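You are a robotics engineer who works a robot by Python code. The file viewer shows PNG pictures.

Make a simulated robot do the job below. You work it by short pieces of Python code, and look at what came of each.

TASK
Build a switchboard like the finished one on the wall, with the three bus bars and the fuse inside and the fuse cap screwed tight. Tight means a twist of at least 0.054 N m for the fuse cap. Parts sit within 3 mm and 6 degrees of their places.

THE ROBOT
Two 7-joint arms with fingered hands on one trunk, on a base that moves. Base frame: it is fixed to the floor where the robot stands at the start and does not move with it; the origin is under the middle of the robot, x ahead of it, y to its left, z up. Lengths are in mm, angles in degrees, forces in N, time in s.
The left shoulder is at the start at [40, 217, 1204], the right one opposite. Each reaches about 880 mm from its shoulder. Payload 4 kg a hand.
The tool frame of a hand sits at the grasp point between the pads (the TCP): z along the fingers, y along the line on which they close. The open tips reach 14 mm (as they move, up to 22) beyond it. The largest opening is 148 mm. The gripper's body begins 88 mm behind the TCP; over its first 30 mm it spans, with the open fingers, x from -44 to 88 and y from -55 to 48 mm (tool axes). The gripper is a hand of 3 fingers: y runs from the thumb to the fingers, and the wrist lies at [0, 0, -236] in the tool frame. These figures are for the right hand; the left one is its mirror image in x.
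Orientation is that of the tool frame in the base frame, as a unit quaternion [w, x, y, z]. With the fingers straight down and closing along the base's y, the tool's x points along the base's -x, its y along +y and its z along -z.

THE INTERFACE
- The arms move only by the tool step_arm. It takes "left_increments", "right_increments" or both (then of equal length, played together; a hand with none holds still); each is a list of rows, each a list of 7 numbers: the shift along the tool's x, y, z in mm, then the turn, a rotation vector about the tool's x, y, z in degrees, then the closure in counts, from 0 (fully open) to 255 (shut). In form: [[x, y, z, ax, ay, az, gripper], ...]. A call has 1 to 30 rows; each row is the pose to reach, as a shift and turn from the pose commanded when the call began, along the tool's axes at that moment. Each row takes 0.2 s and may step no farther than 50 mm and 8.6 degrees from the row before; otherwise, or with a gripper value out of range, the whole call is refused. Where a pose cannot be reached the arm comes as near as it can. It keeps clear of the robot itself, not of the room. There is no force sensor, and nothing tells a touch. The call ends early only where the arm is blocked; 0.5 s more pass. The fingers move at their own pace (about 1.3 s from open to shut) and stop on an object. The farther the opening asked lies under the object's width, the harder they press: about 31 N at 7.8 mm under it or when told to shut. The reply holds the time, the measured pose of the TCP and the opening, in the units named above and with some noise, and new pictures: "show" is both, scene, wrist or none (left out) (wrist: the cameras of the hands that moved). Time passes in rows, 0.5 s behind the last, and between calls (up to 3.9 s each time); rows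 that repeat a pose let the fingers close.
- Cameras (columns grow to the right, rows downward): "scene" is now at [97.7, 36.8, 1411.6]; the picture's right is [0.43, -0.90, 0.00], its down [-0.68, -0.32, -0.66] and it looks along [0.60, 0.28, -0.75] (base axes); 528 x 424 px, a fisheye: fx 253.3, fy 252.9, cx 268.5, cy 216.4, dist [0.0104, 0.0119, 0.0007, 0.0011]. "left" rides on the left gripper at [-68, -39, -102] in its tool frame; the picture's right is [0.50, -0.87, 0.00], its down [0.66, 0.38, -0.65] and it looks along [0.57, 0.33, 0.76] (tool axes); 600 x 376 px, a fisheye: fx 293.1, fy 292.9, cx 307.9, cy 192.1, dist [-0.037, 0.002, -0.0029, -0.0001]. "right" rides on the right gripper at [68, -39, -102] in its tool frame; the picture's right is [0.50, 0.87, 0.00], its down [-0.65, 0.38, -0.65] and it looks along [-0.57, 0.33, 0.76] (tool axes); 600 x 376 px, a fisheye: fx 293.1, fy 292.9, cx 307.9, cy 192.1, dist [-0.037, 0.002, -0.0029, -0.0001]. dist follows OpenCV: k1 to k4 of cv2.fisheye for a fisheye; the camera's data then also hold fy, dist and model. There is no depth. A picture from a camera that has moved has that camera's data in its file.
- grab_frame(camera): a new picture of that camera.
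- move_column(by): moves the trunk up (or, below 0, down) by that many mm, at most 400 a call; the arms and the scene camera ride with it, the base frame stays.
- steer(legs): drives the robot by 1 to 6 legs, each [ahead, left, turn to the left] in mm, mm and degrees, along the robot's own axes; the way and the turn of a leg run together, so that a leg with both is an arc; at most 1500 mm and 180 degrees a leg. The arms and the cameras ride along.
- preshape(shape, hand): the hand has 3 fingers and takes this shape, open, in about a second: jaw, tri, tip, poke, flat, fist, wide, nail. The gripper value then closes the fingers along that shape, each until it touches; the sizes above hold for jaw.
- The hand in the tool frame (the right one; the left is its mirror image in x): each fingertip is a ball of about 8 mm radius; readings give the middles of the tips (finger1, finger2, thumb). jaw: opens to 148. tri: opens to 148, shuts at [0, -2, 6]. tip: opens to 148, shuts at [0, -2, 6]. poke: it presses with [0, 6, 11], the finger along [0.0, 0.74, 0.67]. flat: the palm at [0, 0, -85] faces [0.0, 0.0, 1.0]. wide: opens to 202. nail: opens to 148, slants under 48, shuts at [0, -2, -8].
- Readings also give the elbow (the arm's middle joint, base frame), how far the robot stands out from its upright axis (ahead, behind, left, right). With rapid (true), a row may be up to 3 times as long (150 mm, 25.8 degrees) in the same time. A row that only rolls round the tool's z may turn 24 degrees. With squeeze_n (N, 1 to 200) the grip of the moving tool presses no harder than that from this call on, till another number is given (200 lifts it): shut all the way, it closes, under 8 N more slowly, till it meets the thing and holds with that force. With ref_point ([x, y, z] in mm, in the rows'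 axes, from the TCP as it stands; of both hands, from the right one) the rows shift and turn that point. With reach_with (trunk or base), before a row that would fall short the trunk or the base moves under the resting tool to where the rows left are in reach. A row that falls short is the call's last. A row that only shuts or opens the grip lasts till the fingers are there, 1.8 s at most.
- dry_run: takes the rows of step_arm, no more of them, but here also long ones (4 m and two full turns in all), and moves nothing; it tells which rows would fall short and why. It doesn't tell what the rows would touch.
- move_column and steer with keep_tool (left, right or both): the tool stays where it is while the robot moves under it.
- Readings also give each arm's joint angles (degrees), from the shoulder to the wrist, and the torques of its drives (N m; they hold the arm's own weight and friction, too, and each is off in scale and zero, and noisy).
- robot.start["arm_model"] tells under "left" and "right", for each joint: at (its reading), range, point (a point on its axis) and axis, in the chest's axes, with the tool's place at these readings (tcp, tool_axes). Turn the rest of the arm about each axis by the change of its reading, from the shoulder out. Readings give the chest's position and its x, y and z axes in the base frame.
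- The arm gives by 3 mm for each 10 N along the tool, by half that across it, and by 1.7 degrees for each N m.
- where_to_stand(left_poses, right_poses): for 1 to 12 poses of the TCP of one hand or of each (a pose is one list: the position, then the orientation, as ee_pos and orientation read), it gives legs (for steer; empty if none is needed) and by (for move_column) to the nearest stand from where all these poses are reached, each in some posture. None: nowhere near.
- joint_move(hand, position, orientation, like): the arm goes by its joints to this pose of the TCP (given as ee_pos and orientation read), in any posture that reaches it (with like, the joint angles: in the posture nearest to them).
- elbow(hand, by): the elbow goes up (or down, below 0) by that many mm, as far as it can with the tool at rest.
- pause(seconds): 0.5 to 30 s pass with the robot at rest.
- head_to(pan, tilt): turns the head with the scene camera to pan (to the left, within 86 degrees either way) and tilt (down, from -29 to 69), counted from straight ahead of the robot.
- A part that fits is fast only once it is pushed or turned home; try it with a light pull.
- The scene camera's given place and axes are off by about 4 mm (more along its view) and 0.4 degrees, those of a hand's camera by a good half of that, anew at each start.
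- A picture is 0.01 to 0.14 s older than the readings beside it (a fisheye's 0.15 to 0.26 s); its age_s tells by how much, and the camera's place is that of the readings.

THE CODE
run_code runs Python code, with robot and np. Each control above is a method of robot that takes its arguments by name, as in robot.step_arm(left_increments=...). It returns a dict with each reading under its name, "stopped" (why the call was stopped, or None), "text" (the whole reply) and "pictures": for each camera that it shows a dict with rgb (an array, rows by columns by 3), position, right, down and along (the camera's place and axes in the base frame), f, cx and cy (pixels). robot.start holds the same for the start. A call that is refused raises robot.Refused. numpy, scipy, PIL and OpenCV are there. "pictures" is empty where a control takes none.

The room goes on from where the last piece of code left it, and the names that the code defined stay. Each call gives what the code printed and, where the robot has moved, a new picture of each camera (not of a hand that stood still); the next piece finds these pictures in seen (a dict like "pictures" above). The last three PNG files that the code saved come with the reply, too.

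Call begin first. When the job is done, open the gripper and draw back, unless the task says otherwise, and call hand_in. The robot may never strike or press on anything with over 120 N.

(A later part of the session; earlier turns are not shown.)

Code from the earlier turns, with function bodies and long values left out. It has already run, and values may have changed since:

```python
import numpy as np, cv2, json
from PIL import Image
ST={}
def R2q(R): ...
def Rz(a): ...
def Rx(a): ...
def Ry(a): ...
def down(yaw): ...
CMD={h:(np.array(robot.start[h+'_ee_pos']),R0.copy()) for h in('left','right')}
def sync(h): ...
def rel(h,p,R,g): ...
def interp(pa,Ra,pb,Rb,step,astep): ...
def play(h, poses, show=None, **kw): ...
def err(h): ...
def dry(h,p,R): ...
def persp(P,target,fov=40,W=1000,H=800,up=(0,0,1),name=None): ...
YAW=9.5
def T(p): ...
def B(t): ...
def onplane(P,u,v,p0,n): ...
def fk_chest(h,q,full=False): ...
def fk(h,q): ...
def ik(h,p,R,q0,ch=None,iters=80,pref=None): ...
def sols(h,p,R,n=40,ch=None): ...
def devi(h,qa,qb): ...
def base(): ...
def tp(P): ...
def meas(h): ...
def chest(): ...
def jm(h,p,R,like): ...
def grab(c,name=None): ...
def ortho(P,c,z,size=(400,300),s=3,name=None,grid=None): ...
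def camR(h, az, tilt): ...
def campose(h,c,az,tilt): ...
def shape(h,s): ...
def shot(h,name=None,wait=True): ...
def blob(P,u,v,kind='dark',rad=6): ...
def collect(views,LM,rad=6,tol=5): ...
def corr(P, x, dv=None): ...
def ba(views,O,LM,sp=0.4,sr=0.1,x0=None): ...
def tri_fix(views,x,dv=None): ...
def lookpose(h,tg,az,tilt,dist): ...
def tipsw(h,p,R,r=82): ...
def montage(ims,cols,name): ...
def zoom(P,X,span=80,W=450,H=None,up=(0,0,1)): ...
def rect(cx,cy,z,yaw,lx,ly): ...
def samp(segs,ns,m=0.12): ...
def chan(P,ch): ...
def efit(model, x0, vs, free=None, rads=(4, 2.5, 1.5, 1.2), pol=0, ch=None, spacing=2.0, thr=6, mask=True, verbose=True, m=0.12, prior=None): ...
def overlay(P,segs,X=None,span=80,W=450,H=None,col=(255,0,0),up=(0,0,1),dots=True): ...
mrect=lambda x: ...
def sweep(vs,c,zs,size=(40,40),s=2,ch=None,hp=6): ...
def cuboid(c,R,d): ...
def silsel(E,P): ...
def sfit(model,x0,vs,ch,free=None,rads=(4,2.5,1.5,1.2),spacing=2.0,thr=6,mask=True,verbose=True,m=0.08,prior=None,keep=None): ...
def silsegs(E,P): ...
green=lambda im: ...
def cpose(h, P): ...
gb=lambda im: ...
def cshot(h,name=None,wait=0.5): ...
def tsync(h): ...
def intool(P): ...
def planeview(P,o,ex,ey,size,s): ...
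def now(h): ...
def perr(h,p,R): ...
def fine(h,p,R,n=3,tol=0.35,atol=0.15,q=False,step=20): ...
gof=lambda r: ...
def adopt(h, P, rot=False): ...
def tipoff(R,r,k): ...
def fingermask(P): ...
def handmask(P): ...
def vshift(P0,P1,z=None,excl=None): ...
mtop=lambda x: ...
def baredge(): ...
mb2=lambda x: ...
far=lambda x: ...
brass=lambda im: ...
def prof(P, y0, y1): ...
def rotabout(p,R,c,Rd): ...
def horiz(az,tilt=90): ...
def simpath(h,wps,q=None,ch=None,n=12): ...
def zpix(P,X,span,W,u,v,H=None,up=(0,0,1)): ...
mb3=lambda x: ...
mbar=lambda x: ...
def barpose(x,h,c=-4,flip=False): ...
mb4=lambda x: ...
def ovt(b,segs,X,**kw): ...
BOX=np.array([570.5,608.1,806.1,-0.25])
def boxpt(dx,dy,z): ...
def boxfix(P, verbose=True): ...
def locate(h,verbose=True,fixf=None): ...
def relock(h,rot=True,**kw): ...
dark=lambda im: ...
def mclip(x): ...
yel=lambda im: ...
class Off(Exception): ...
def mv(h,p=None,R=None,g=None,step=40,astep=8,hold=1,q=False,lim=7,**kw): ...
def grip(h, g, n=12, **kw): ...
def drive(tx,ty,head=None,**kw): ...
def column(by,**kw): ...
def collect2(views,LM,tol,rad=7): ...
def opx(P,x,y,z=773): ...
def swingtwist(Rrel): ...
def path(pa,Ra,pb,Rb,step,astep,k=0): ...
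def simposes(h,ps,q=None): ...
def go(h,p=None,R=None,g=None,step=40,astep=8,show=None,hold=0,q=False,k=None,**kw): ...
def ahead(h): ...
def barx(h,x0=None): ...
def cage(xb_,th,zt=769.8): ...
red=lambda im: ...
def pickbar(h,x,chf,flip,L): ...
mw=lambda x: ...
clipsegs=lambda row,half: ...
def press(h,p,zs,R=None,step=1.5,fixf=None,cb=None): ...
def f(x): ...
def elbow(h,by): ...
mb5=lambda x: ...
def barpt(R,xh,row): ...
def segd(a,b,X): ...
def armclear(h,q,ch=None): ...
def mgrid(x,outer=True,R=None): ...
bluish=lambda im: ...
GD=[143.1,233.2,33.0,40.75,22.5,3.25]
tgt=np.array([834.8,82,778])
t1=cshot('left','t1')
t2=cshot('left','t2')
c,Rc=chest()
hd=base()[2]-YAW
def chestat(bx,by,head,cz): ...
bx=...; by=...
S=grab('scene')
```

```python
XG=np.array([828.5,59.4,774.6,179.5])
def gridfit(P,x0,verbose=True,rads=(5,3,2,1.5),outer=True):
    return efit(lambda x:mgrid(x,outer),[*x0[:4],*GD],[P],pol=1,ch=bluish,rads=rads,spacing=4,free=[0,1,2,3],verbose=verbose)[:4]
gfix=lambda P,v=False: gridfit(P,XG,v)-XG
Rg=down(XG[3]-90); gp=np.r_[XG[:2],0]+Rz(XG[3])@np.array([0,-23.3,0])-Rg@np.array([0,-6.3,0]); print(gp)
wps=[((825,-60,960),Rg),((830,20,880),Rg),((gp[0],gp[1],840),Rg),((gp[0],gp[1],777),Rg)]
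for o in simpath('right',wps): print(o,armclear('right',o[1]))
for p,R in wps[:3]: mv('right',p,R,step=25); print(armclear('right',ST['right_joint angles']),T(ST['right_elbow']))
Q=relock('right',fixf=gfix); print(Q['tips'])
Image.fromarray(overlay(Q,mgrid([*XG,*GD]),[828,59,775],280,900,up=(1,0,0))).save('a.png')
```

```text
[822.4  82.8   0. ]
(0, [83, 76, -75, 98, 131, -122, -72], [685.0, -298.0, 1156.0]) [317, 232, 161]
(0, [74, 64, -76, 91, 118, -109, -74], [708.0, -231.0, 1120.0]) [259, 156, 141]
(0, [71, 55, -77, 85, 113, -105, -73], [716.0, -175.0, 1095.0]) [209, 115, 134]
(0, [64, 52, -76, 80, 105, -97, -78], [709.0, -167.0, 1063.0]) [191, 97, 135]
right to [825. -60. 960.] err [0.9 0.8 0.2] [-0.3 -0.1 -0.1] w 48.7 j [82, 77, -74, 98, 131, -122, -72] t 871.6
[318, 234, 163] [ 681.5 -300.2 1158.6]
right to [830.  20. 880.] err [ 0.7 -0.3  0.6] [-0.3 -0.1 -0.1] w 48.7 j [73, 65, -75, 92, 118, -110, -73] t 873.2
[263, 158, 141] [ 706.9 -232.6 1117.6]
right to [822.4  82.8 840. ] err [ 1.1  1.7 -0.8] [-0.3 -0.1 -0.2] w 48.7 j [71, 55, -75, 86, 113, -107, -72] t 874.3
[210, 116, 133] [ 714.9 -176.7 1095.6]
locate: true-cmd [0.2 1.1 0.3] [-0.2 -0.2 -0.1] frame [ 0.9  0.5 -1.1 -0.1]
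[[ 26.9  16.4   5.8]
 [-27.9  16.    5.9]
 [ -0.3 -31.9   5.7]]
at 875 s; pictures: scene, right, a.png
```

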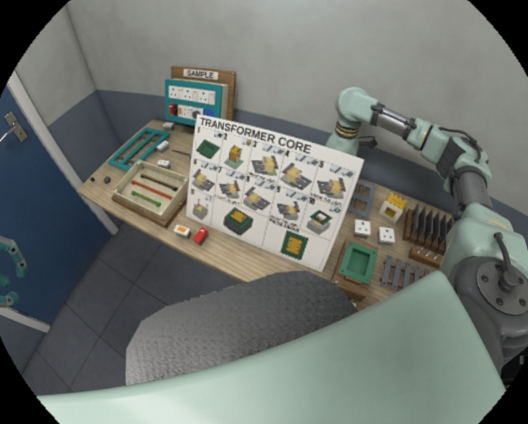

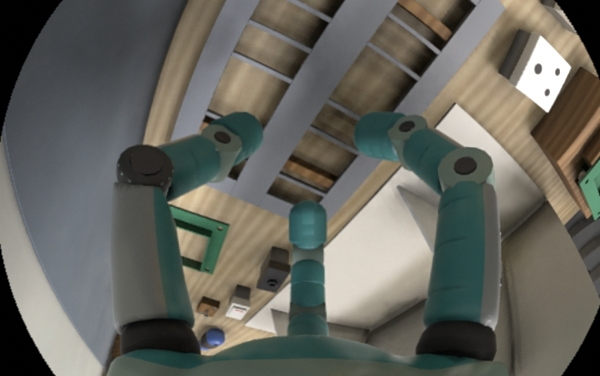

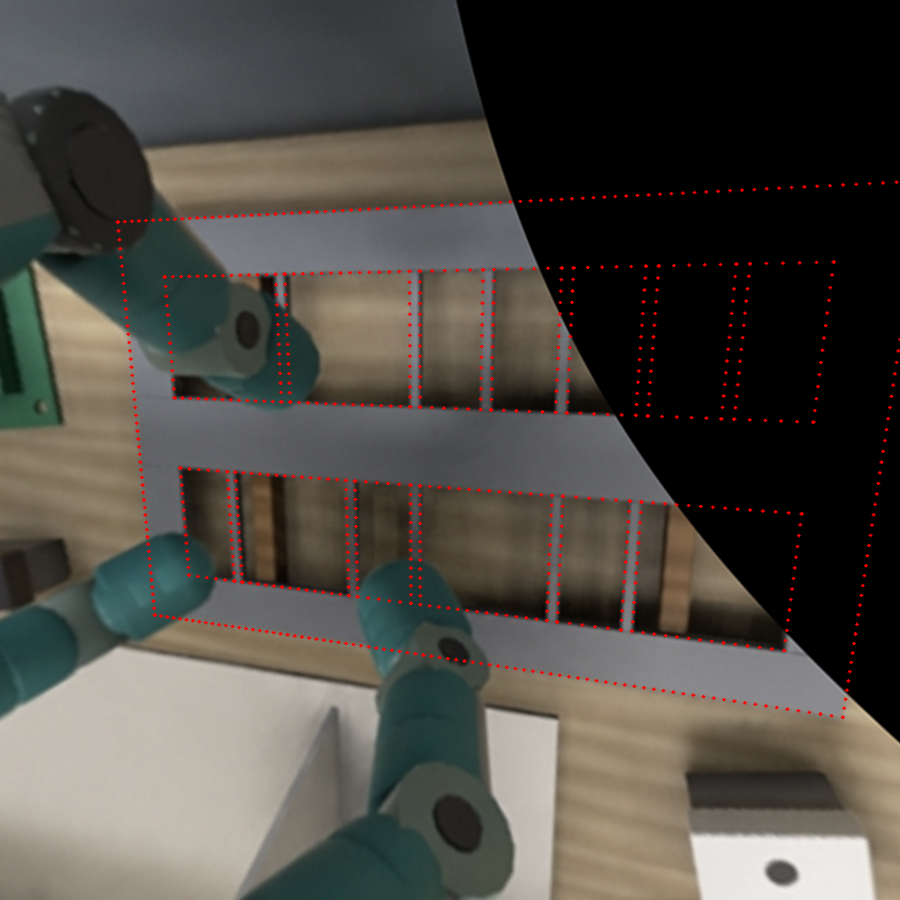

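```python
mv('right',[gp[0],gp[1],795],Rg,step=10)
Q=relock('right',fixf=gfix); mv('right',[gp[0],gp[1],786],Rg,step=4); Q,pp,RR=locate('right',fixf=gfix)
assert np.abs(pp-CMD['right'][0]).max()<1.3
mv('right',[gp[0],gp[1],777.8],Rg,step=3); Q,pp,RR=locate('right',fixf=gfix); print(Q['tips'])
Image.fromarray(overlay(Q,mgrid([*XG,*GD]),[828,82,775],140,900,up=(1,0,0))).save('a.png')
```

```text
right to [822.4  82.8 795. ] err [-0.3 -0.4  0.4] [ 0.2  0.3 -0. ] w 48.7 j [65, 54, -74, 83, 107, -100, -76] t 876.3
locate: true-cmd [-0.1 -0.1 -0.3] [ 0.1  0.2 -0. ] frame [ 0.1 -0.6  0.7 -0. ]
right to [822.4  82.8 786. ] err [ 1.6 -0.2  0.2] [ 0.1  0.1 -0.1] w 48.7 j [65, 54, -76, 83, 107, -98, -77] t 877.8
locate: true-cmd [ 0.4 -0.3 -0. ] [ 0.1  0.2 -0. ] frame [ 1.2  0.2  0.1 -0.1]
right to [822.4  82.8 777.8] err [ 1.  -0.8 -0.4] [ 0.2  0.3 -0.1] w 48.7 j [64, 54, -76, 82, 106, -97, -78] t 879.5
locate: true-cmd [ 0.3 -0.2 -0.7] [ 0.2  0.2 -0. ] frame [ 1.  -0.9  0.4 -0.1]
[[ 26.9  16.4   5.8]
 [-27.9  16.    5.9]
 [ -0.3 -31.9   5.7]]
at 880 s; pictures: scene, right, a.png
```

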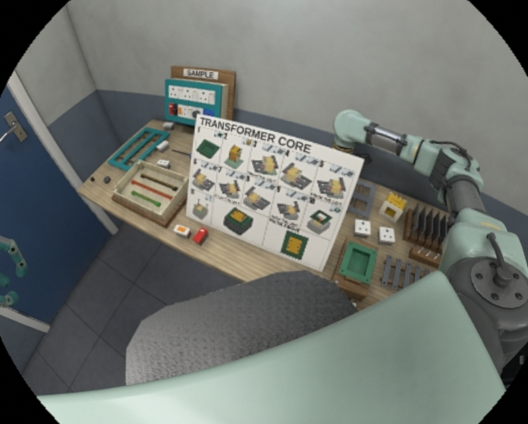

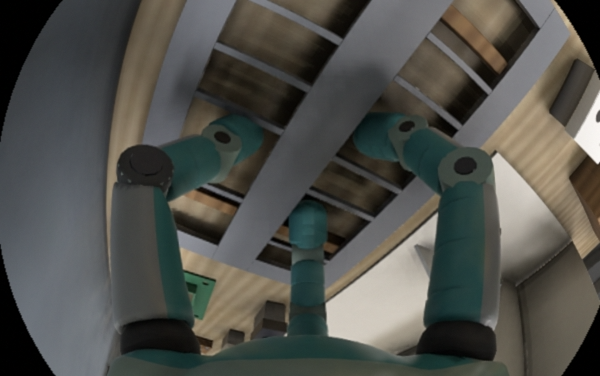

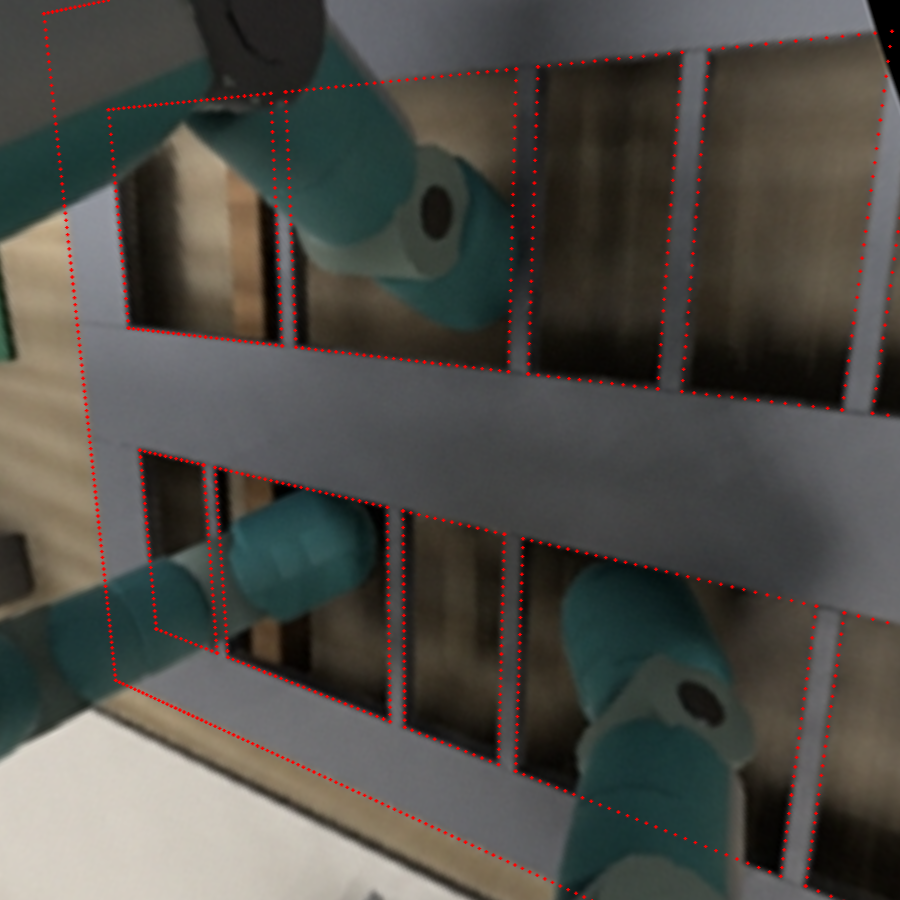

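```python
p,R=CMD['right']
play('right',[(p,R,g) for g in(178,184,190,196,202,208,214,220,226,226,226)],squeeze_n=15); print(ST['right_fingertips'])
print(grip('right',226))
def mgt(x):  # grid in the tool frame, full pose
    return mgrid([x[0],x[1],x[2],0,*GD],R=Rx(x[4])@Ry(x[5])@Rz(x[3])@RGT)
RGT=Rg.T@Rz(XG[3]); print(RGT.round(2))
def gridhand(b,x0,verbose=True,rads=(4,2.5,1.5)):
    Q=intool(b); Q['hm']=handmask(b)
    return efit(mgt,x0,[Q],pol=1,ch=bluish,rads=rads,spacing=4,verbose=verbose)
b=cshot('right'); t=Rg.T@(XG[:3]-np.array([gp[0],gp[1],777.3])); xgh=gridhand(b,[*t,0,0,0])
mv('right',p+[0,0,8],step=2); print(ST['right_fingertips'])
b=cshot('right'); xgh=gridhand(b,xgh)
Image.fromarray(ovt(b,mgt(xgh),[0,0,3],span=200,W=900,up=(1,0,0))).save('a.png')
```

```text
[[18.1, 11.0, 3.9], [-18.0, 11.2, 4.4], [0.0, -23.6, 4.7]]
[[ 18.1  11.    3.9]
 [-18.   11.2   4.4]
 [ -0.4 -24.6   4.7]]
[[ 0.  1.  0.]
 [ 1. -0.  0.]
 [ 0.  0. -1.]]
fit [23.24, -6.88, 2.36, 0.03, -0.0, 0.22] n [260] of 574 med 0.19
right to [822.4  82.8 785.8] err [ 1.8  0.  -0.3] [ 0.2  0.2 -0.2] w 36.7 j [65, 54, -76, 82, 107, -98, -77] t 885.3
[[18.1, 11.0, 3.9], [-18.0, 11.2, 4.4], [-0.4, -24.6, 4.7]]
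fit [23.28, -7.01, 2.73, 0.33, -0.7, -0.33] n [257] of 574 med 0.18
at 886 s; pictures: scene, right, a.png
```

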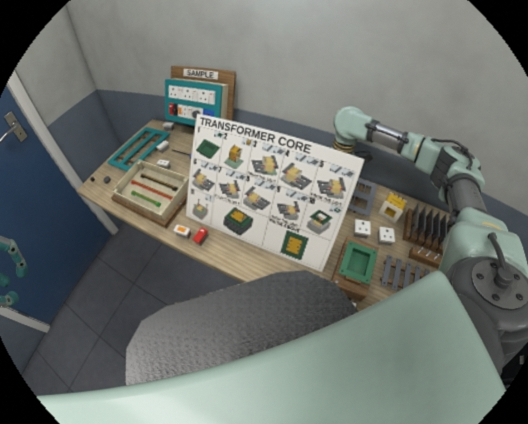

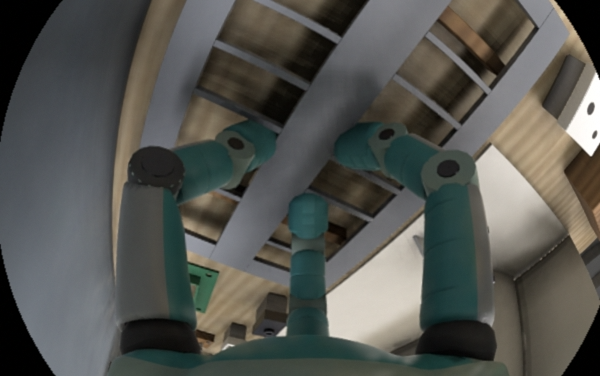

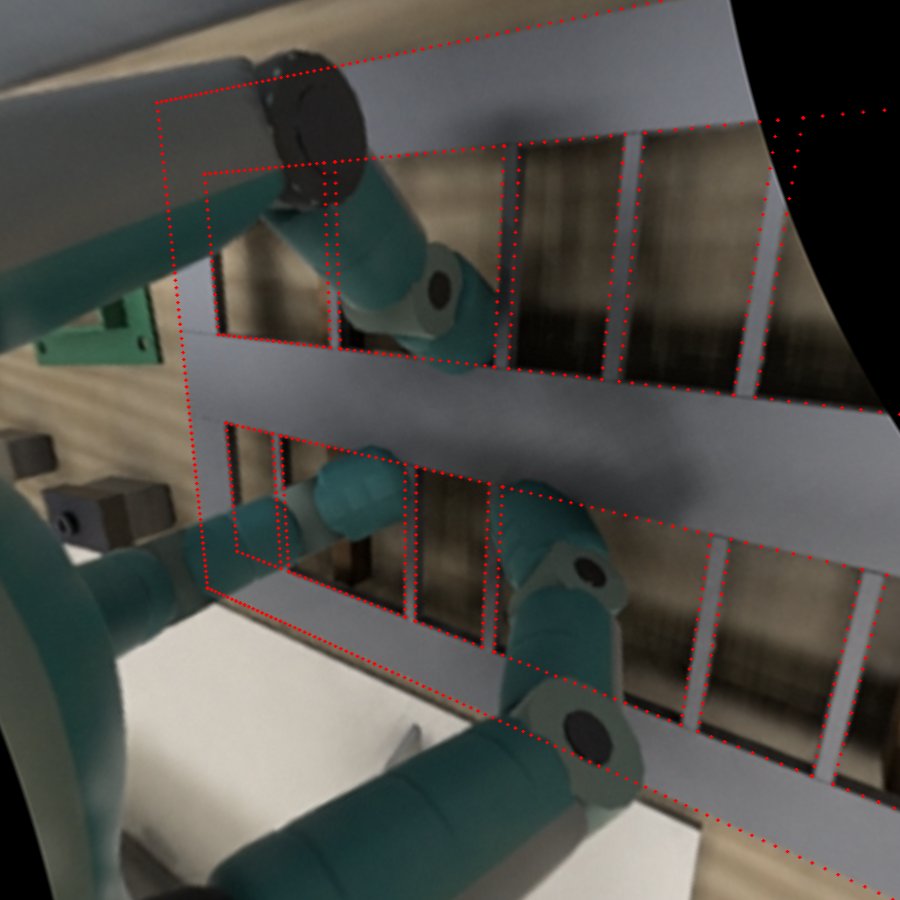

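```python
p,R=CMD['right']
mv('right',[p[0],p[1],830],step=8); mv('right',[p[0],p[1],910],step=15); xgh=gridhand(cshot('right'),xgh)
column(168); print(CMD['right'][0]); xgh=gridhand(cshot('right'),xgh); print(ST['right_fingertips'])
```

```text
right to [822.4  82.8 830. ] err [ 0.3 -0.1  0.8] [ 0.1  0.2 -0.1] w 35.6 j [70, 56, -76, 86, 112, -104, -73] t 887.4
right to [822.4  82.8 910. ] err [ 0.1 -0.6 -0.6] [ 0.2  0.1 -0.2] w 35.5 j [80, 57, -78, 88, 123, -115, -66] t 889.0
fit [23.29, -7.37, 3.14, 0.6, -0.52, -0.8] n [245] of 574 med 0.27
column None [-502.0, 4.0] [ 180.5    1.1 1328.8]
[ 823.5   82.5 1076.5]
fit [23.32, -7.28, 3.25, 0.52, -0.46, -0.9] n [236] of 574 med 0.2
[[19.2, 9.9, 5.4], [-18.7, 10.1, 4.4], [-0.4, -24.6, 4.7]]
at 893 s; pictures: scene, right, left
```

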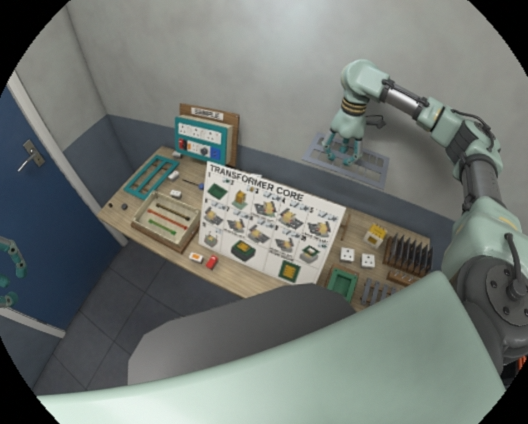

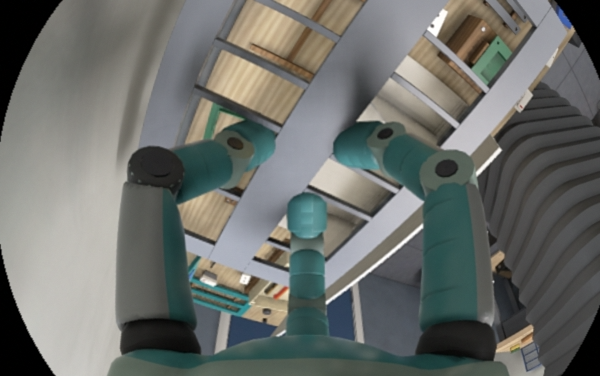

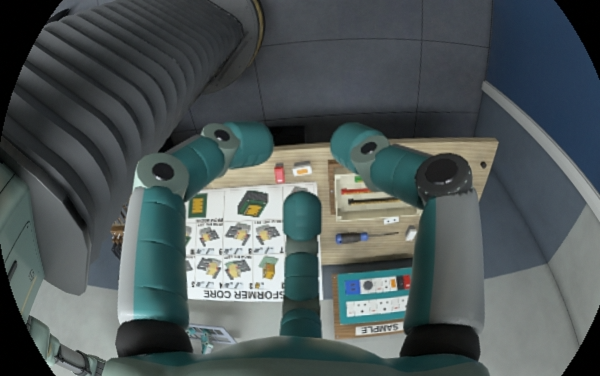

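```python
drive(110,0); drive(110,0,head=0); print(CMD['right'][0],CMD['left'][0]); xgh=gridhand(cshot('right'),xgh)
print(simpath('right',[((540,-230,1075),down(0)),((540,-150,1075),down(-90))]))
mv('right',[540,-230,1075],down(0),step=25,astep=5); mv('right',[540,-150,1075],down(-90),step=25,astep=5); xgh=gridhand(cshot('right'),xgh)
print(ST['stands out'])
```

```text
base [112.3   0.8  53.8] None t 894.5
base [107.3  -0.4   9.8] None t 897.6
[ 629.5 -389.3 1076. ] [ 406.4  351.2 1249.6]
fit [23.33, -7.75, 2.84, 0.32, 0.01, -0.23] n [215] of 574 med 0.19
[(0, [89, 50, -92, 117, 122, -106, 12], [409.0, -476.0, 1324.0]), (0, [100, 36, -107, 116, 119, -91, 106], [458.0, -409.0, 1375.0])]
right to [ 540. -230. 1075.] err [-0.1  0.5  1. ] [-0.1 -0.2  0.2] w 36.0 j [90, 50, -93, 119, 122, -106, 12] t 900.9
right to [ 540. -150. 1075.] err [-1.  -0.2  1.3] [-0.2 -0.1  0.1] w 35.6 j [100, 37, -107, 118, 119, -91, 107] t 905.8
fit [23.32, -8.08, 3.25, -0.08, 0.04, -0.94] n [222] of 574 med 0.21
[486.0, 276.0, 634.0, 482.0]
at 906 s; pictures: scene, right, left
```

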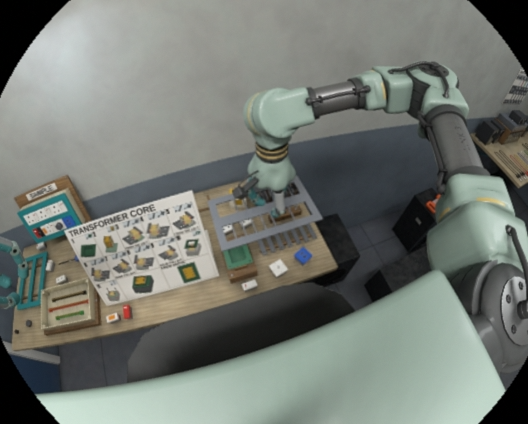

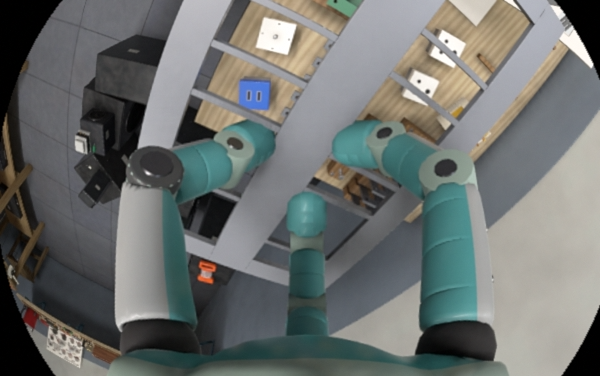

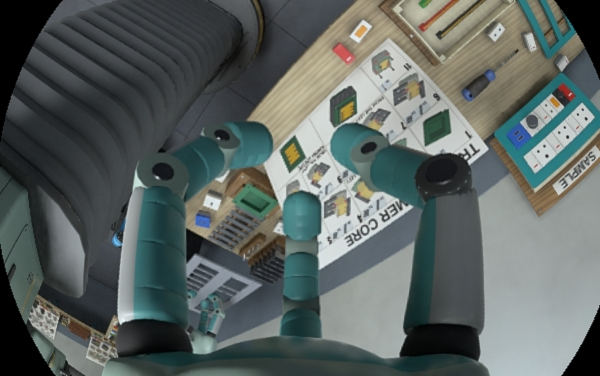

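```python
drive(130,620); print(CMD['right'][0],CMD['left'][0],ST['stands out'])
Rb=down(-90+BOX[3])
mv('right',[578,590,1060],Rb,step=20); mv('right',[578,586,880],Rb,step=20)
b=cshot('right'); xgh=gridhand(b,xgh); print(T(ST['right_elbow']),armclear('right',ST['right_joint angles']))
Rl=camR('left',-90,5); print(simpath('left',[((480,930,1100),down(-200)),((560,790,900),Rl)]))
```

```text
base [131.7 609.6  10.1] None t 910.3
[ 562.2  462.6 1076.7] [ 427.   966.2 1250.9] [486.0, 276.0, 632.0, 485.0]
right to [ 578.  590. 1060.] err [1.  3.8 1. ] [ 0.1 -0.2  0.1] w 35.2 j [98, 16, -107, 104, 119, -88, 113] t 912.5
right to [578. 586. 880.] err [ 1.1  2.6 -1.4] [ 0.  -0.1  0.1] w 35.2 j [76, 14, -111, 92, 96, -78, 107] t 914.9
fit [23.15, -7.97, 3.51, 0.01, -0.02, -1.05] n [251] of 574 med 0.22
[ 520.4  339.  1235.1] [267, 190, 153]
[(0, [104, 68, -105, 132, 124, -102, -16], [324.0, 1160.0, 1360.0]), (0, [74, 34, -105, 106, 95, -90, -47], [470.0, 1014.0, 1235.0])]
at 915 s; pictures: scene, right, left
```

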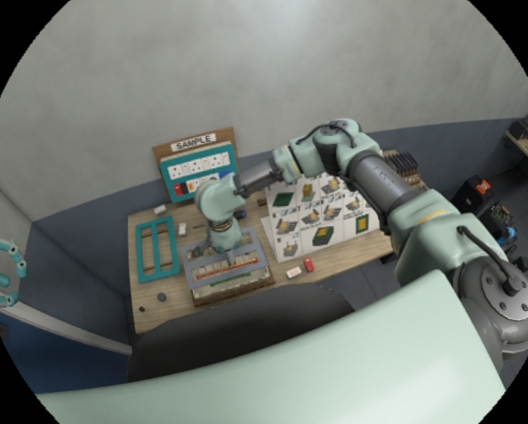

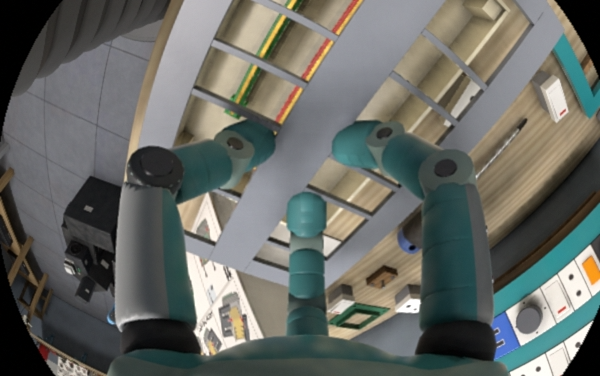

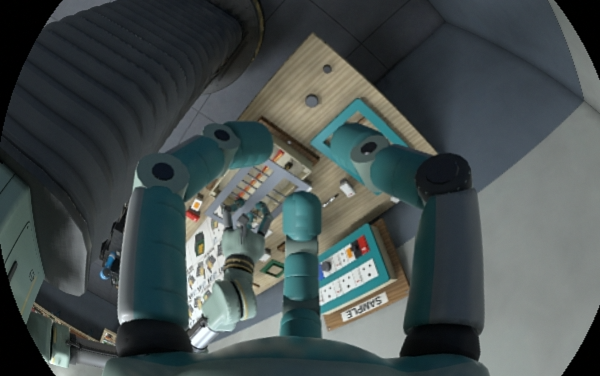

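```python
def gridpose(xh,z):
    Rh=Rx(xh[4])@Ry(xh[5])@Rz(xh[3])@RGT; R=Rz(BOX[3])@Rh.T; return boxpt(0,0,z)-R@np.array(xh[:3]),R
p,R=gridpose(xgh,828); print(p); mv('right',p,R,step=10)
mv('left',[480,930,1100],down(-200),g=0); mv('left',[490,830,900],camR('left',-68,0),step=25)
L1=cshot('left'); Image.fromarray(L1['rgb']).resize((1200,752),Image.BICUBIC).save('a.png')
b=cshot('right'); xgh=gridhand(b,xgh)
```

```text
[578.4 584.9 831.1]
right to [578.4 584.9 831.1] err [-0.2  4.4 -1.4] [-0.3 -0.2  0.1] w 34.7 j [70, 13, -112, 86, 91, -74, 103] t 916.8
left to [ 480.  930. 1100.] err [-1.1  3.3 -2.3] [-0.2 -0.1  0.2] w 146.3 j [102, 70, -104, 133, 123, -103, -15] t 918.5
left to [490. 830. 900.] err [-0.7  1.4 -2. ] [-0.1  0.2  0.2] w 146.3 j [71, 47, -108, 122, 86, -85, -22] t 921.1
fit [23.16, -7.91, 3.55, 0.02, 0.26, -1.29] n [252] of 574 med 0.2
at 922 s; pictures: scene, right, left, a.png
```

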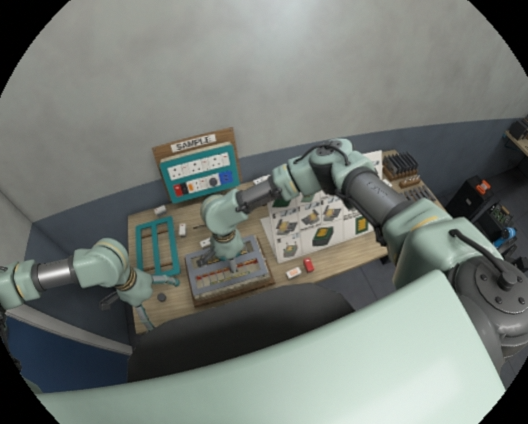

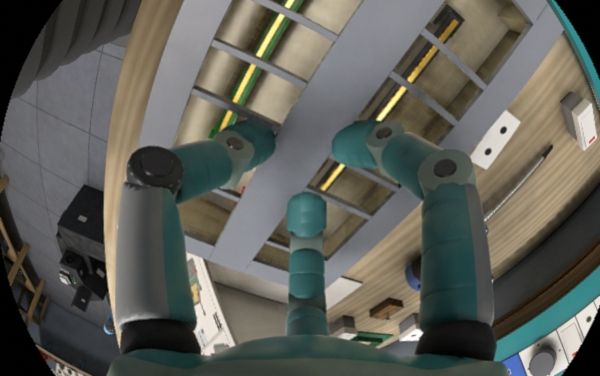

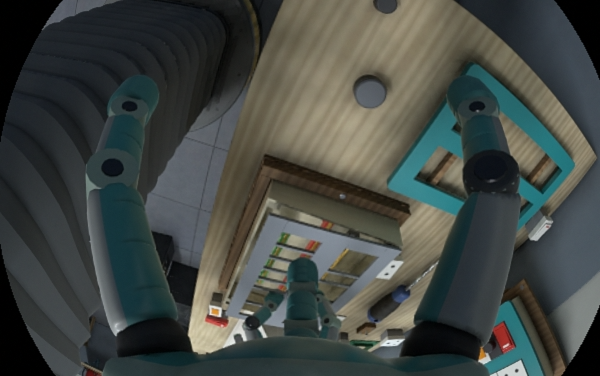

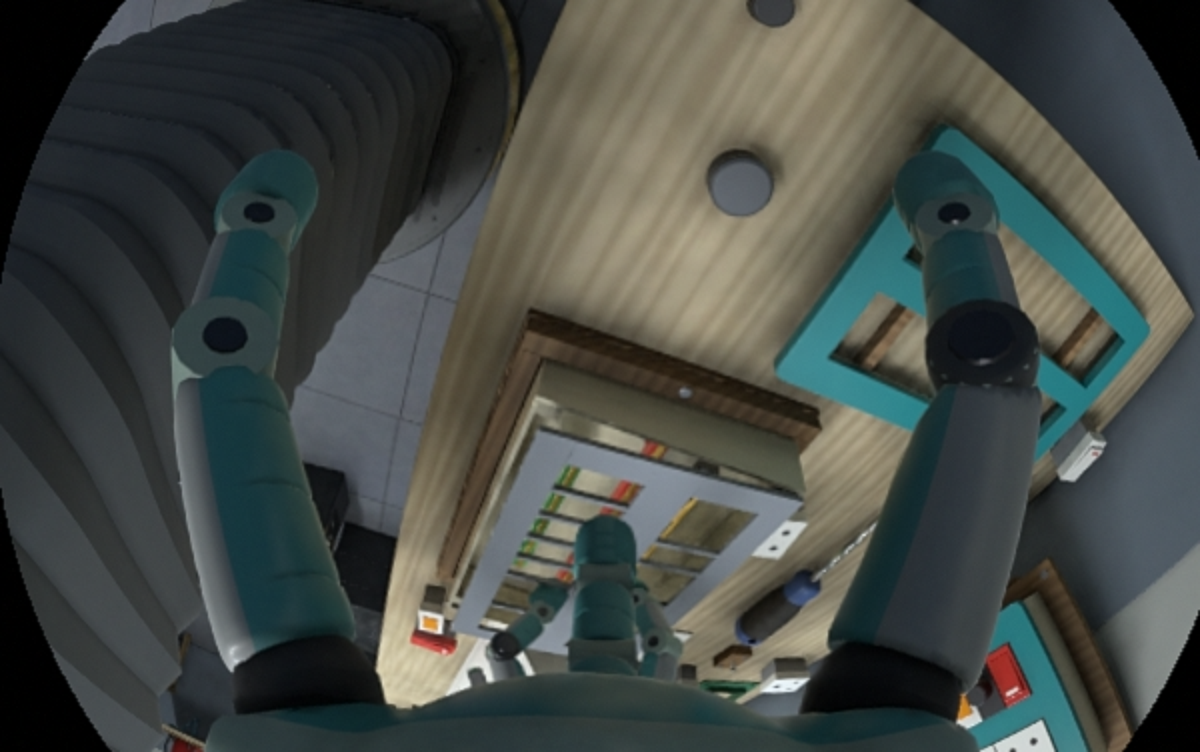

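```python
xL=gridfit(L1,[570.5,611,827,BOX[3]])
fr=lambda x:[rect(*x[:6])[i] for i in (0,1)]   # left and front sides
print([(a.round(),b.round()) for a,b in fr([*BOX,149.75,240.08])])
xb=efit(fr,[*BOX,149.75,240.08],[L1],pol=1,rads=(3,2,1.2),spacing=3,free=[0,1,3])
print('grid-box',xL-xb[:4], 'right cam says',b['tool'][0]+b['tool'][1]@xgh[:3])
Image.fromarray(overlay(L1,mgrid([*xL,*GD])+fr(xb),[560,660,810],260,900)).save('a.png')
segs=[]
for row,h in((-36,68),(0,96),(36,79)): segs+=rect(*boxpt(row,0,782.9),BOX[3],3.4,2*h)
Image.fromarray(overlay(b,segs,[570,620,783],220,900,up=(1,0,0))).save('b.png')
```

```text
fit [570.0, 611.42, 825.28, 0.34, 143.1, 233.2, 33.0, 40.75, 22.5, 3.25] n [319] of 574 med 0.26
[(array([646., 728., 806.]), array([496., 728., 806.])), (array([496., 728., 806.]), array([495., 488., 806.]))]
fit [567.4, 602.89, 806.1, -1.04, 149.75, 240.08] n [48] of 80 med 0.28
grid-box [ 2.6  8.5 19.2  1.4] right cam says [570.3 612.5 826.4]
at 922 s; pictures: a.png, b.png
```

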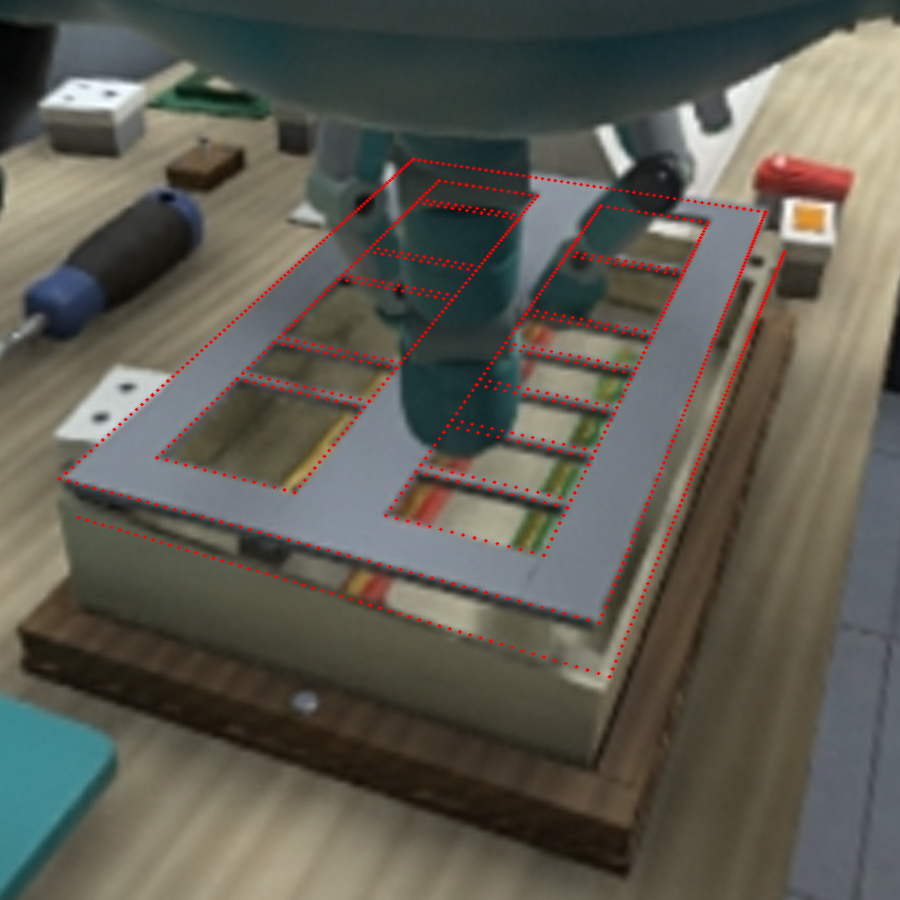

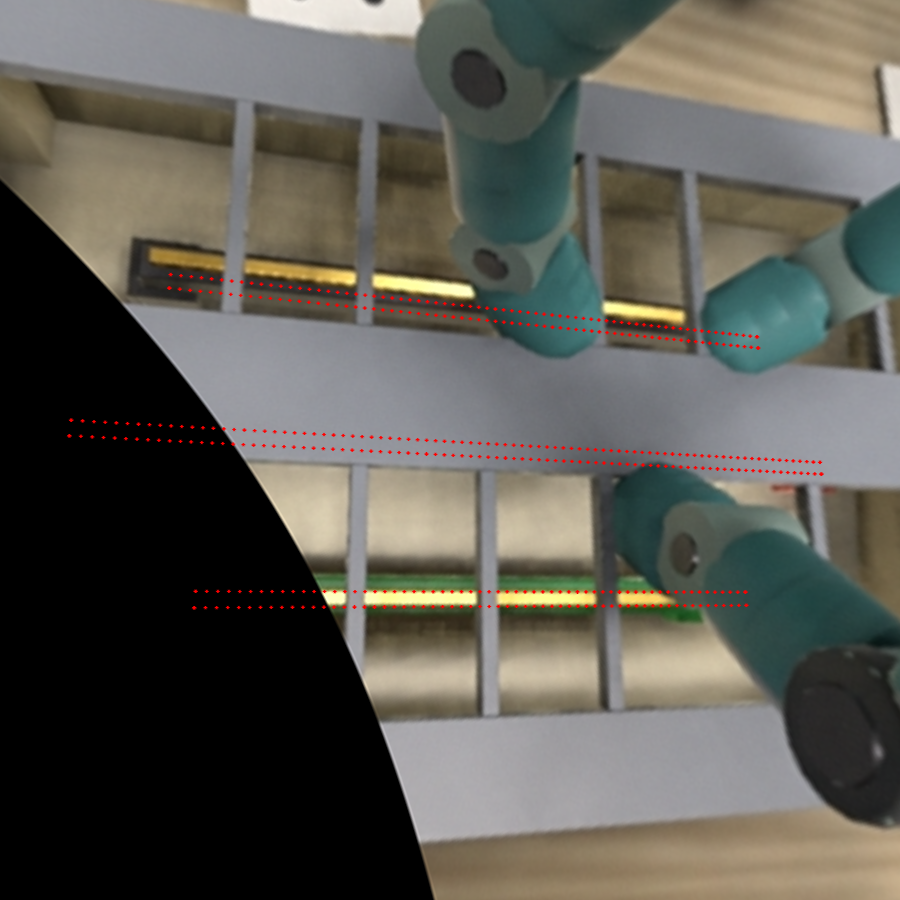

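```python
segs=rect(*BOX,149.75,240.08)+rect(570,608,777,BOX[3],174,268)
for row,h in((-36,68),(0,96),(36,79)): segs+=rect(*boxpt(row,0,782.9),BOX[3],3.4,2*h)
Image.fromarray(overlay(L1,segs,[560,680,800],240,900)).save('a.png')
Image.fromarray(ortho(b,(570,620),782.9,(240,160),4,grid=10)).save('b.png')
print(b['position'],b['tool'][0],b['read'][0],CMD['right'][0])
```

```text
[538.3 657.3 935.3] [578.1 589.3 829.7] [578.6 588.2 830.1] [578.4 584.9 831.1]
at 922 s; pictures: a.png, b.png
```

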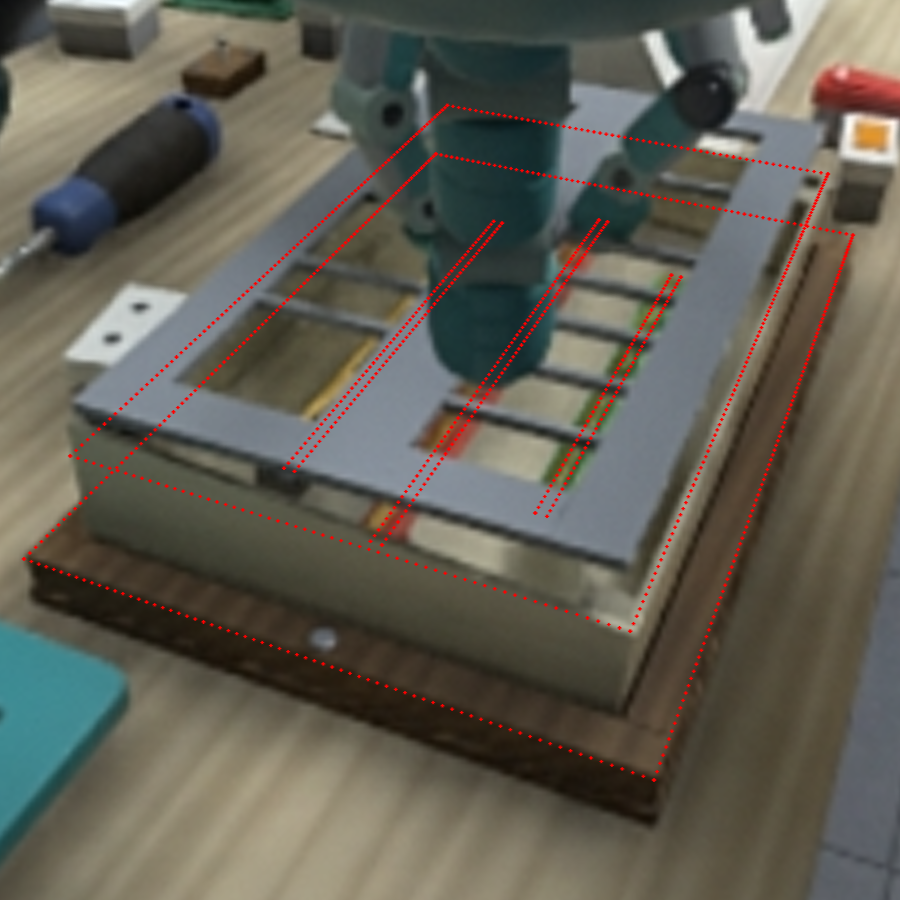

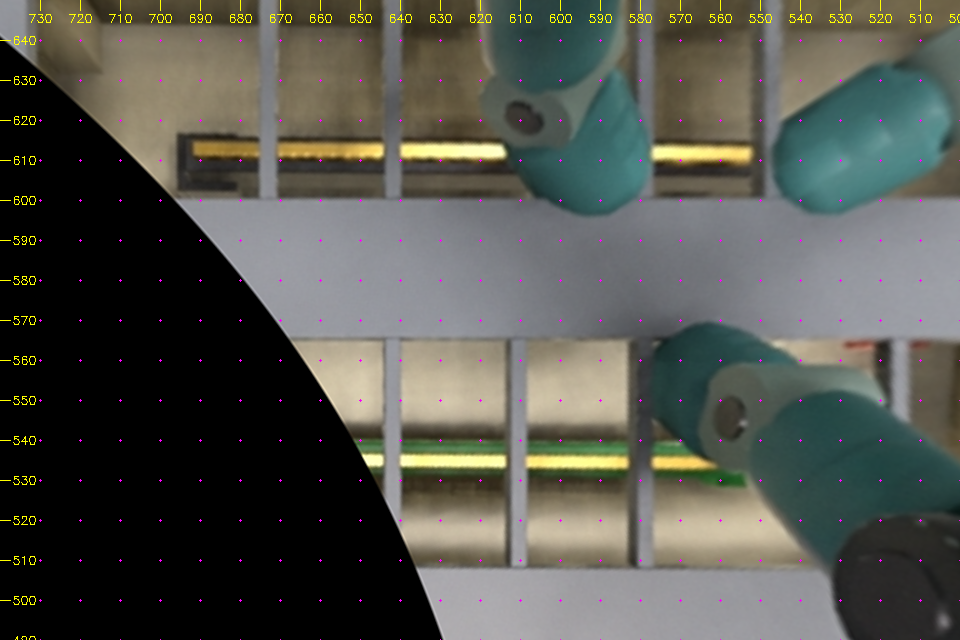

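```python
p,R=CMD['right']; mv('right',[p[0],p[1],900],step=15); mv('right',[540,560,1070],Rb,step=20); mv('right',[520,360,1075],step=20)
mv('left',[560,700,920],camR('left',-90,15),step=25)
L2=cshot('left')
mv('left',[590,610,920],camR('left',0,20),step=25)
L3=cshot('left')
def mbox6(x):
    R=Rz(x[3])@Ry(x[4])@Rx(x[5]); c=np.array(x[:3]); return [(c+R@a,c+R@b) for a,b in rect(0,0,0,0,149.75,240.08)]
xb6=efit(mbox6,[568,608,812,BOX[3],-5,0],[L2,L3],pol=1,rads=(10,6,4,2.5,1.5),spacing=4)
montage([overlay(P,mbox6(xb6),[570,608,800],330,700,up=(1,0,0)) for P in (L2,L3)],2,'a.png')
```

```text
right to [578.4 584.9 900. ] err [0.5 4.5 0.7] [-0.1  0.2  0.2] w 35.2 j [78, 15, -110, 95, 98, -79, 108] t 923.7
right to [ 540.  560. 1070.] err [-0.1  2.9  1.6] [-0.4 -0.   0.1] w 35.2 j [101, 21, -109, 116, 118, -86, 119] t 926.4
right to [ 520.  360. 1075.] err [0.3 2.4 1. ] [-0.3 -0.1  0.2] w 35.2 j [104, 55, -112, 128, 117, -92, 99] t 929.9
left to [560. 700. 920.] err [ 0.1  1.7 -0.9] [0.3 0.1 0.1] w 146.3 j [80, 14, -111, 100, 106, -101, -30] t 932.5
left to [590. 610. 920.] err [-1.2  1.9 -0.9] [ 0.1 -0.1  0.1] w 146.3 j [80, 4, -112, 67, 134, -90, 25] t 935.9
fit [568.76, 607.77, 812.27, -0.22, -4.74, 0.0] n [137, 127] of 154 med 0.12
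at 936 s; pictures: scene, right, left, a.png
```

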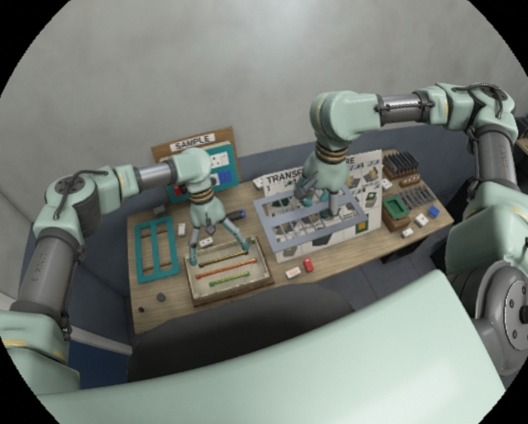

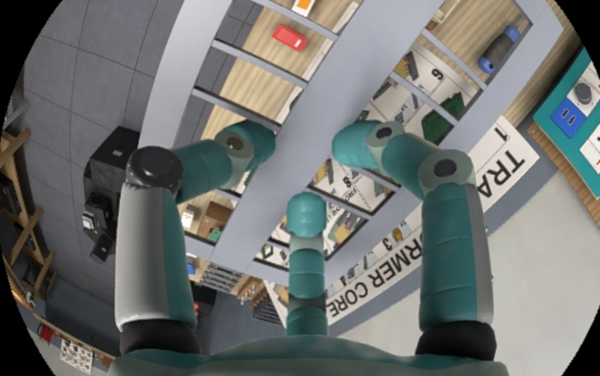

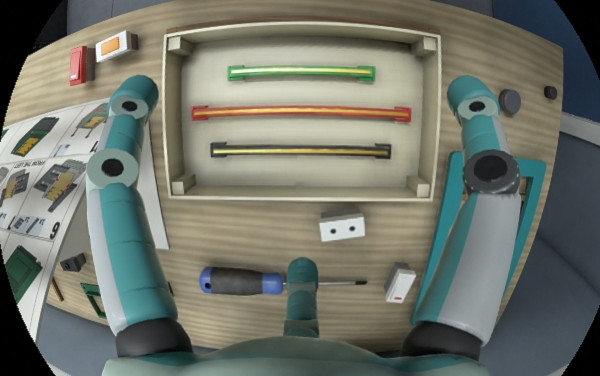

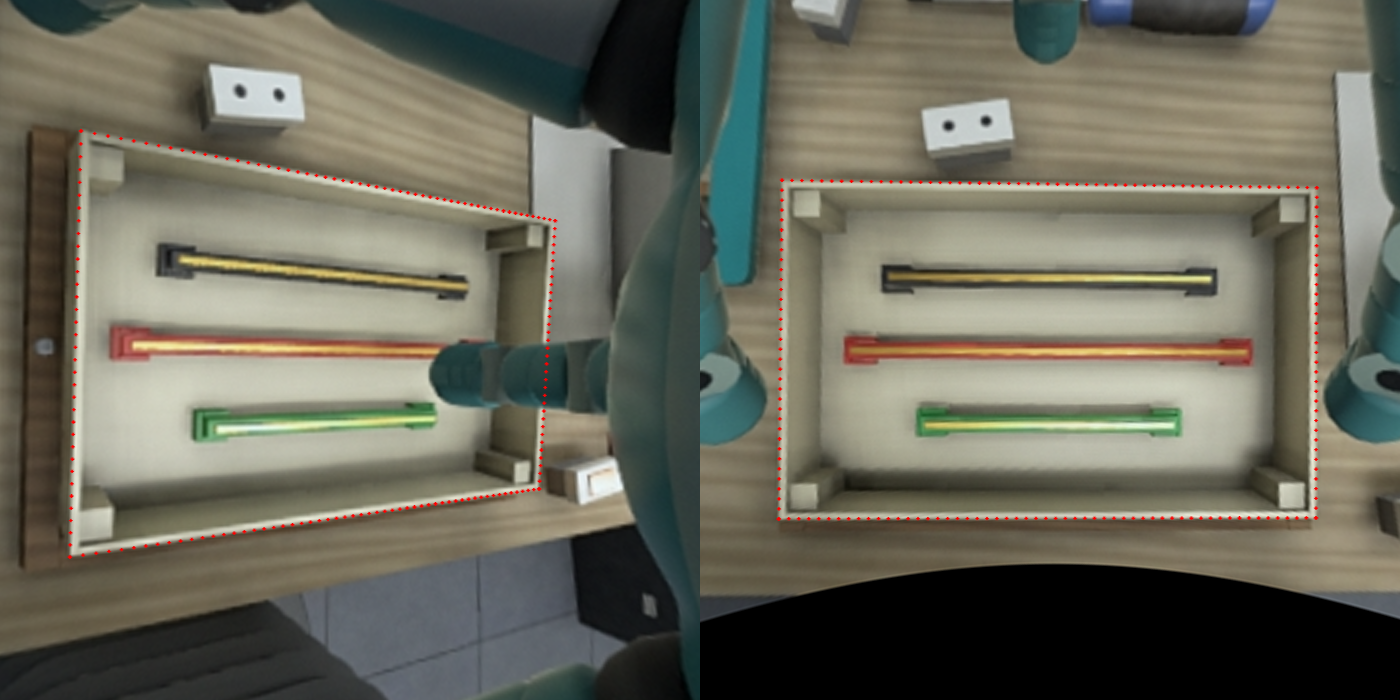

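```python
Rt=Rz(xb6[3])@Ry(xb6[4]); ct=xb6[:3].copy(); loc=np.array([76.9,0,-4.]); Rl=down(-90)
p0=ct+Rt@loc; R0t=Rt@Rl; print(p0)
adopt('left',L3)
mv('left',p0+[0,0,70],R0t,g=gof(22),step=20); grip('left',gof(22))
mv('left',p0+Rt@[0,0,25],step=10)
A=cshot('left'); xa=efit(mbox6,xb6,[A],pol=1,rads=(5,3,1.5),spacing=4,free=[0,1,2,3]); print(xa-xb6,A['tool'][0]-CMD['left'][0])
CMD['left']=(A['tool'][0]-(xa-xb6)[:3],CMD['left'][1])
mv('left',p0,step=5)
play('left',[(p0,R0t,g) for g in(214,222,230,238,246,252,252,252)],squeeze_n=8); print(grip('left',252))
A=cshot('left'); xa=efit(mbox6,xb6,[A],pol=1,rads=(5,3,1.5),spacing=4); print(xa-xb6,A['tool'][0]-CMD['left'][0])
```

```text
[645.7 607.5 814.6]
left to [645.7 607.5 884.6] err [ 1.1  0.9 -0.7] [ 0.   0.1 -0.2] w 28.8 j [84, 2, -125, 76, 104, -62, 94] t 939.1
left to [643.7 607.5 839.5] err [ 0.4 -0.2 -1.2] [-0.  -0.  -0.2] w 28.7 j [78, 0, -126, 69, 101, -60, 91] t 942.1
fit [568.72, 607.34, 812.2, -0.21, -4.74, 0.0] n [74] of 154 med 0.05
[-0.  -0.4 -0.1  0.   0.   0. ] [ 0.4 -0.2 -1.1]
left to [645.7 607.5 814.6] err [0.8 0.7 0.4] [ 0.1 -0.1 -0.2] w 28.7 j [75, -1, -125, 64, 100, -59, 88] t 944.3
[[ -6.    3.5   3. ]
 [  7.    4.7   3.4]
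 [  0.1 -10.3   3.9]]
fit [569.49, 608.7, 812.17, -0.26, -4.82, 0.07] n [60] of 154 med 0.05
[ 0.7  0.9 -0.1 -0.  -0.1  0.1] [0.7 0.7 0.3]
at 949 s; pictures: scene, left
```

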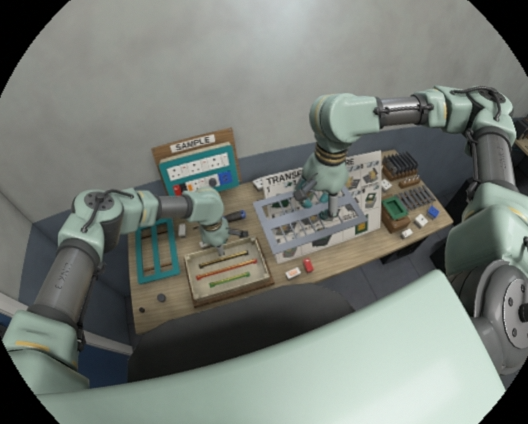

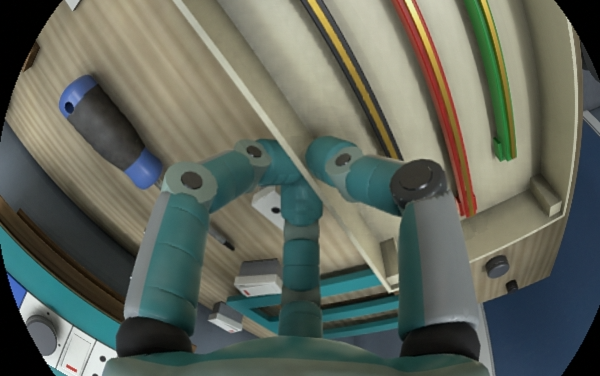

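```python
piv=np.array([-75,0,-43.]); pw=BOX[:3]+Rz(BOX[3])@piv
def boxarc(a,bias): 
    R=Rz(BOX[3])@Ry(a); c=pw-R@piv+[bias,0,0]; return c,R
print(boxarc(-4.74,0)[0],ct)
for a,bias in [(-4.8,0.5),(-4.8,-0.5),(-4.0,-0.5),(-3,-0.3),(-2,0),(-1,0),(0,0),(0.5,0)]:
    c,R=boxarc(a,bias); mv('left',c+R@loc,R@Rl,step=1.5,astep=0.5,q=True)
    A=cshot('left'); xa=efit(mbox6,[*c,BOX[3],min(a,0),0],[A],pol=1,rads=(8,5,3,1.5),spacing=4,verbose=False); e=A['tool'][0]-CMD['left'][0]
    print(a,xa.round(2),e.round(1),ST['left_fingertips'])
    if e[2]>4: break
```

```text
[566.7 608.1 812.2] [568.8 607.8 812.3]
-4.8 [568.6 608.1 810.8  -0.2  -4.6  -0.1] [ 1.4 -0.1 -1. ] [[-5.9, 3.8, 2.6], [7.0, 3.7, 3.0], [0.2, -11.4, 5.3]]
-4.8 [567.  610.1 810.8  -0.3  -4.4  -0. ] [ 0.8  2.  -1.1] [[-6.2, 4.6, 4.6], [7.0, 3.7, 3.0], [0.2, -11.4, 5.3]]
-4.0 [567.5 608.3 811.   -0.   -3.9   0.3] [0.4 0.6 1.1] [[-6.9, 4.3, 3.6], [7.0, 3.7, 3.0], [0.2, -11.4, 5.3]]
-3 [568.  608.2 810.6  -0.4  -3.   -0. ] [ 0.  -0.   1.9] [[-6.9, 4.3, 3.6], [7.0, 3.7, 3.0], [0.2, -11.4, 5.3]]
-2 [569.3 607.8 807.2  -0.2  -1.9   0.3] [0.  0.1 0.1] [[-6.9, 4.3, 3.6], [7.0, 3.7, 3.0], [0.2, -11.4, 5.3]]
-1 [569.5 607.3 806.8  -0.1  -0.5   0.2] [-0.3 -0.3  0.3] [[-5.5, 3.9, 4.0], [5.9, 3.9, 2.6], [0.2, -11.4, 5.3]]
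0 [569.8 608.6 806.2  -0.2   0.1   0.1] [-0.6  0.5  1.4] [[-5.5, 3.9, 4.0], [5.9, 3.9, 2.6], [0.2, -11.4, 5.3]]
0.5 [570.2 608.3 807.   -0.3  -0.1   0.1] [-0.3 -0.   3.2] [[-6.2, 3.8, 2.5], [5.9, 3.9, 2.6], [0.2, -11.4, 5.3]]
at 959 s; pictures: scene, left
```

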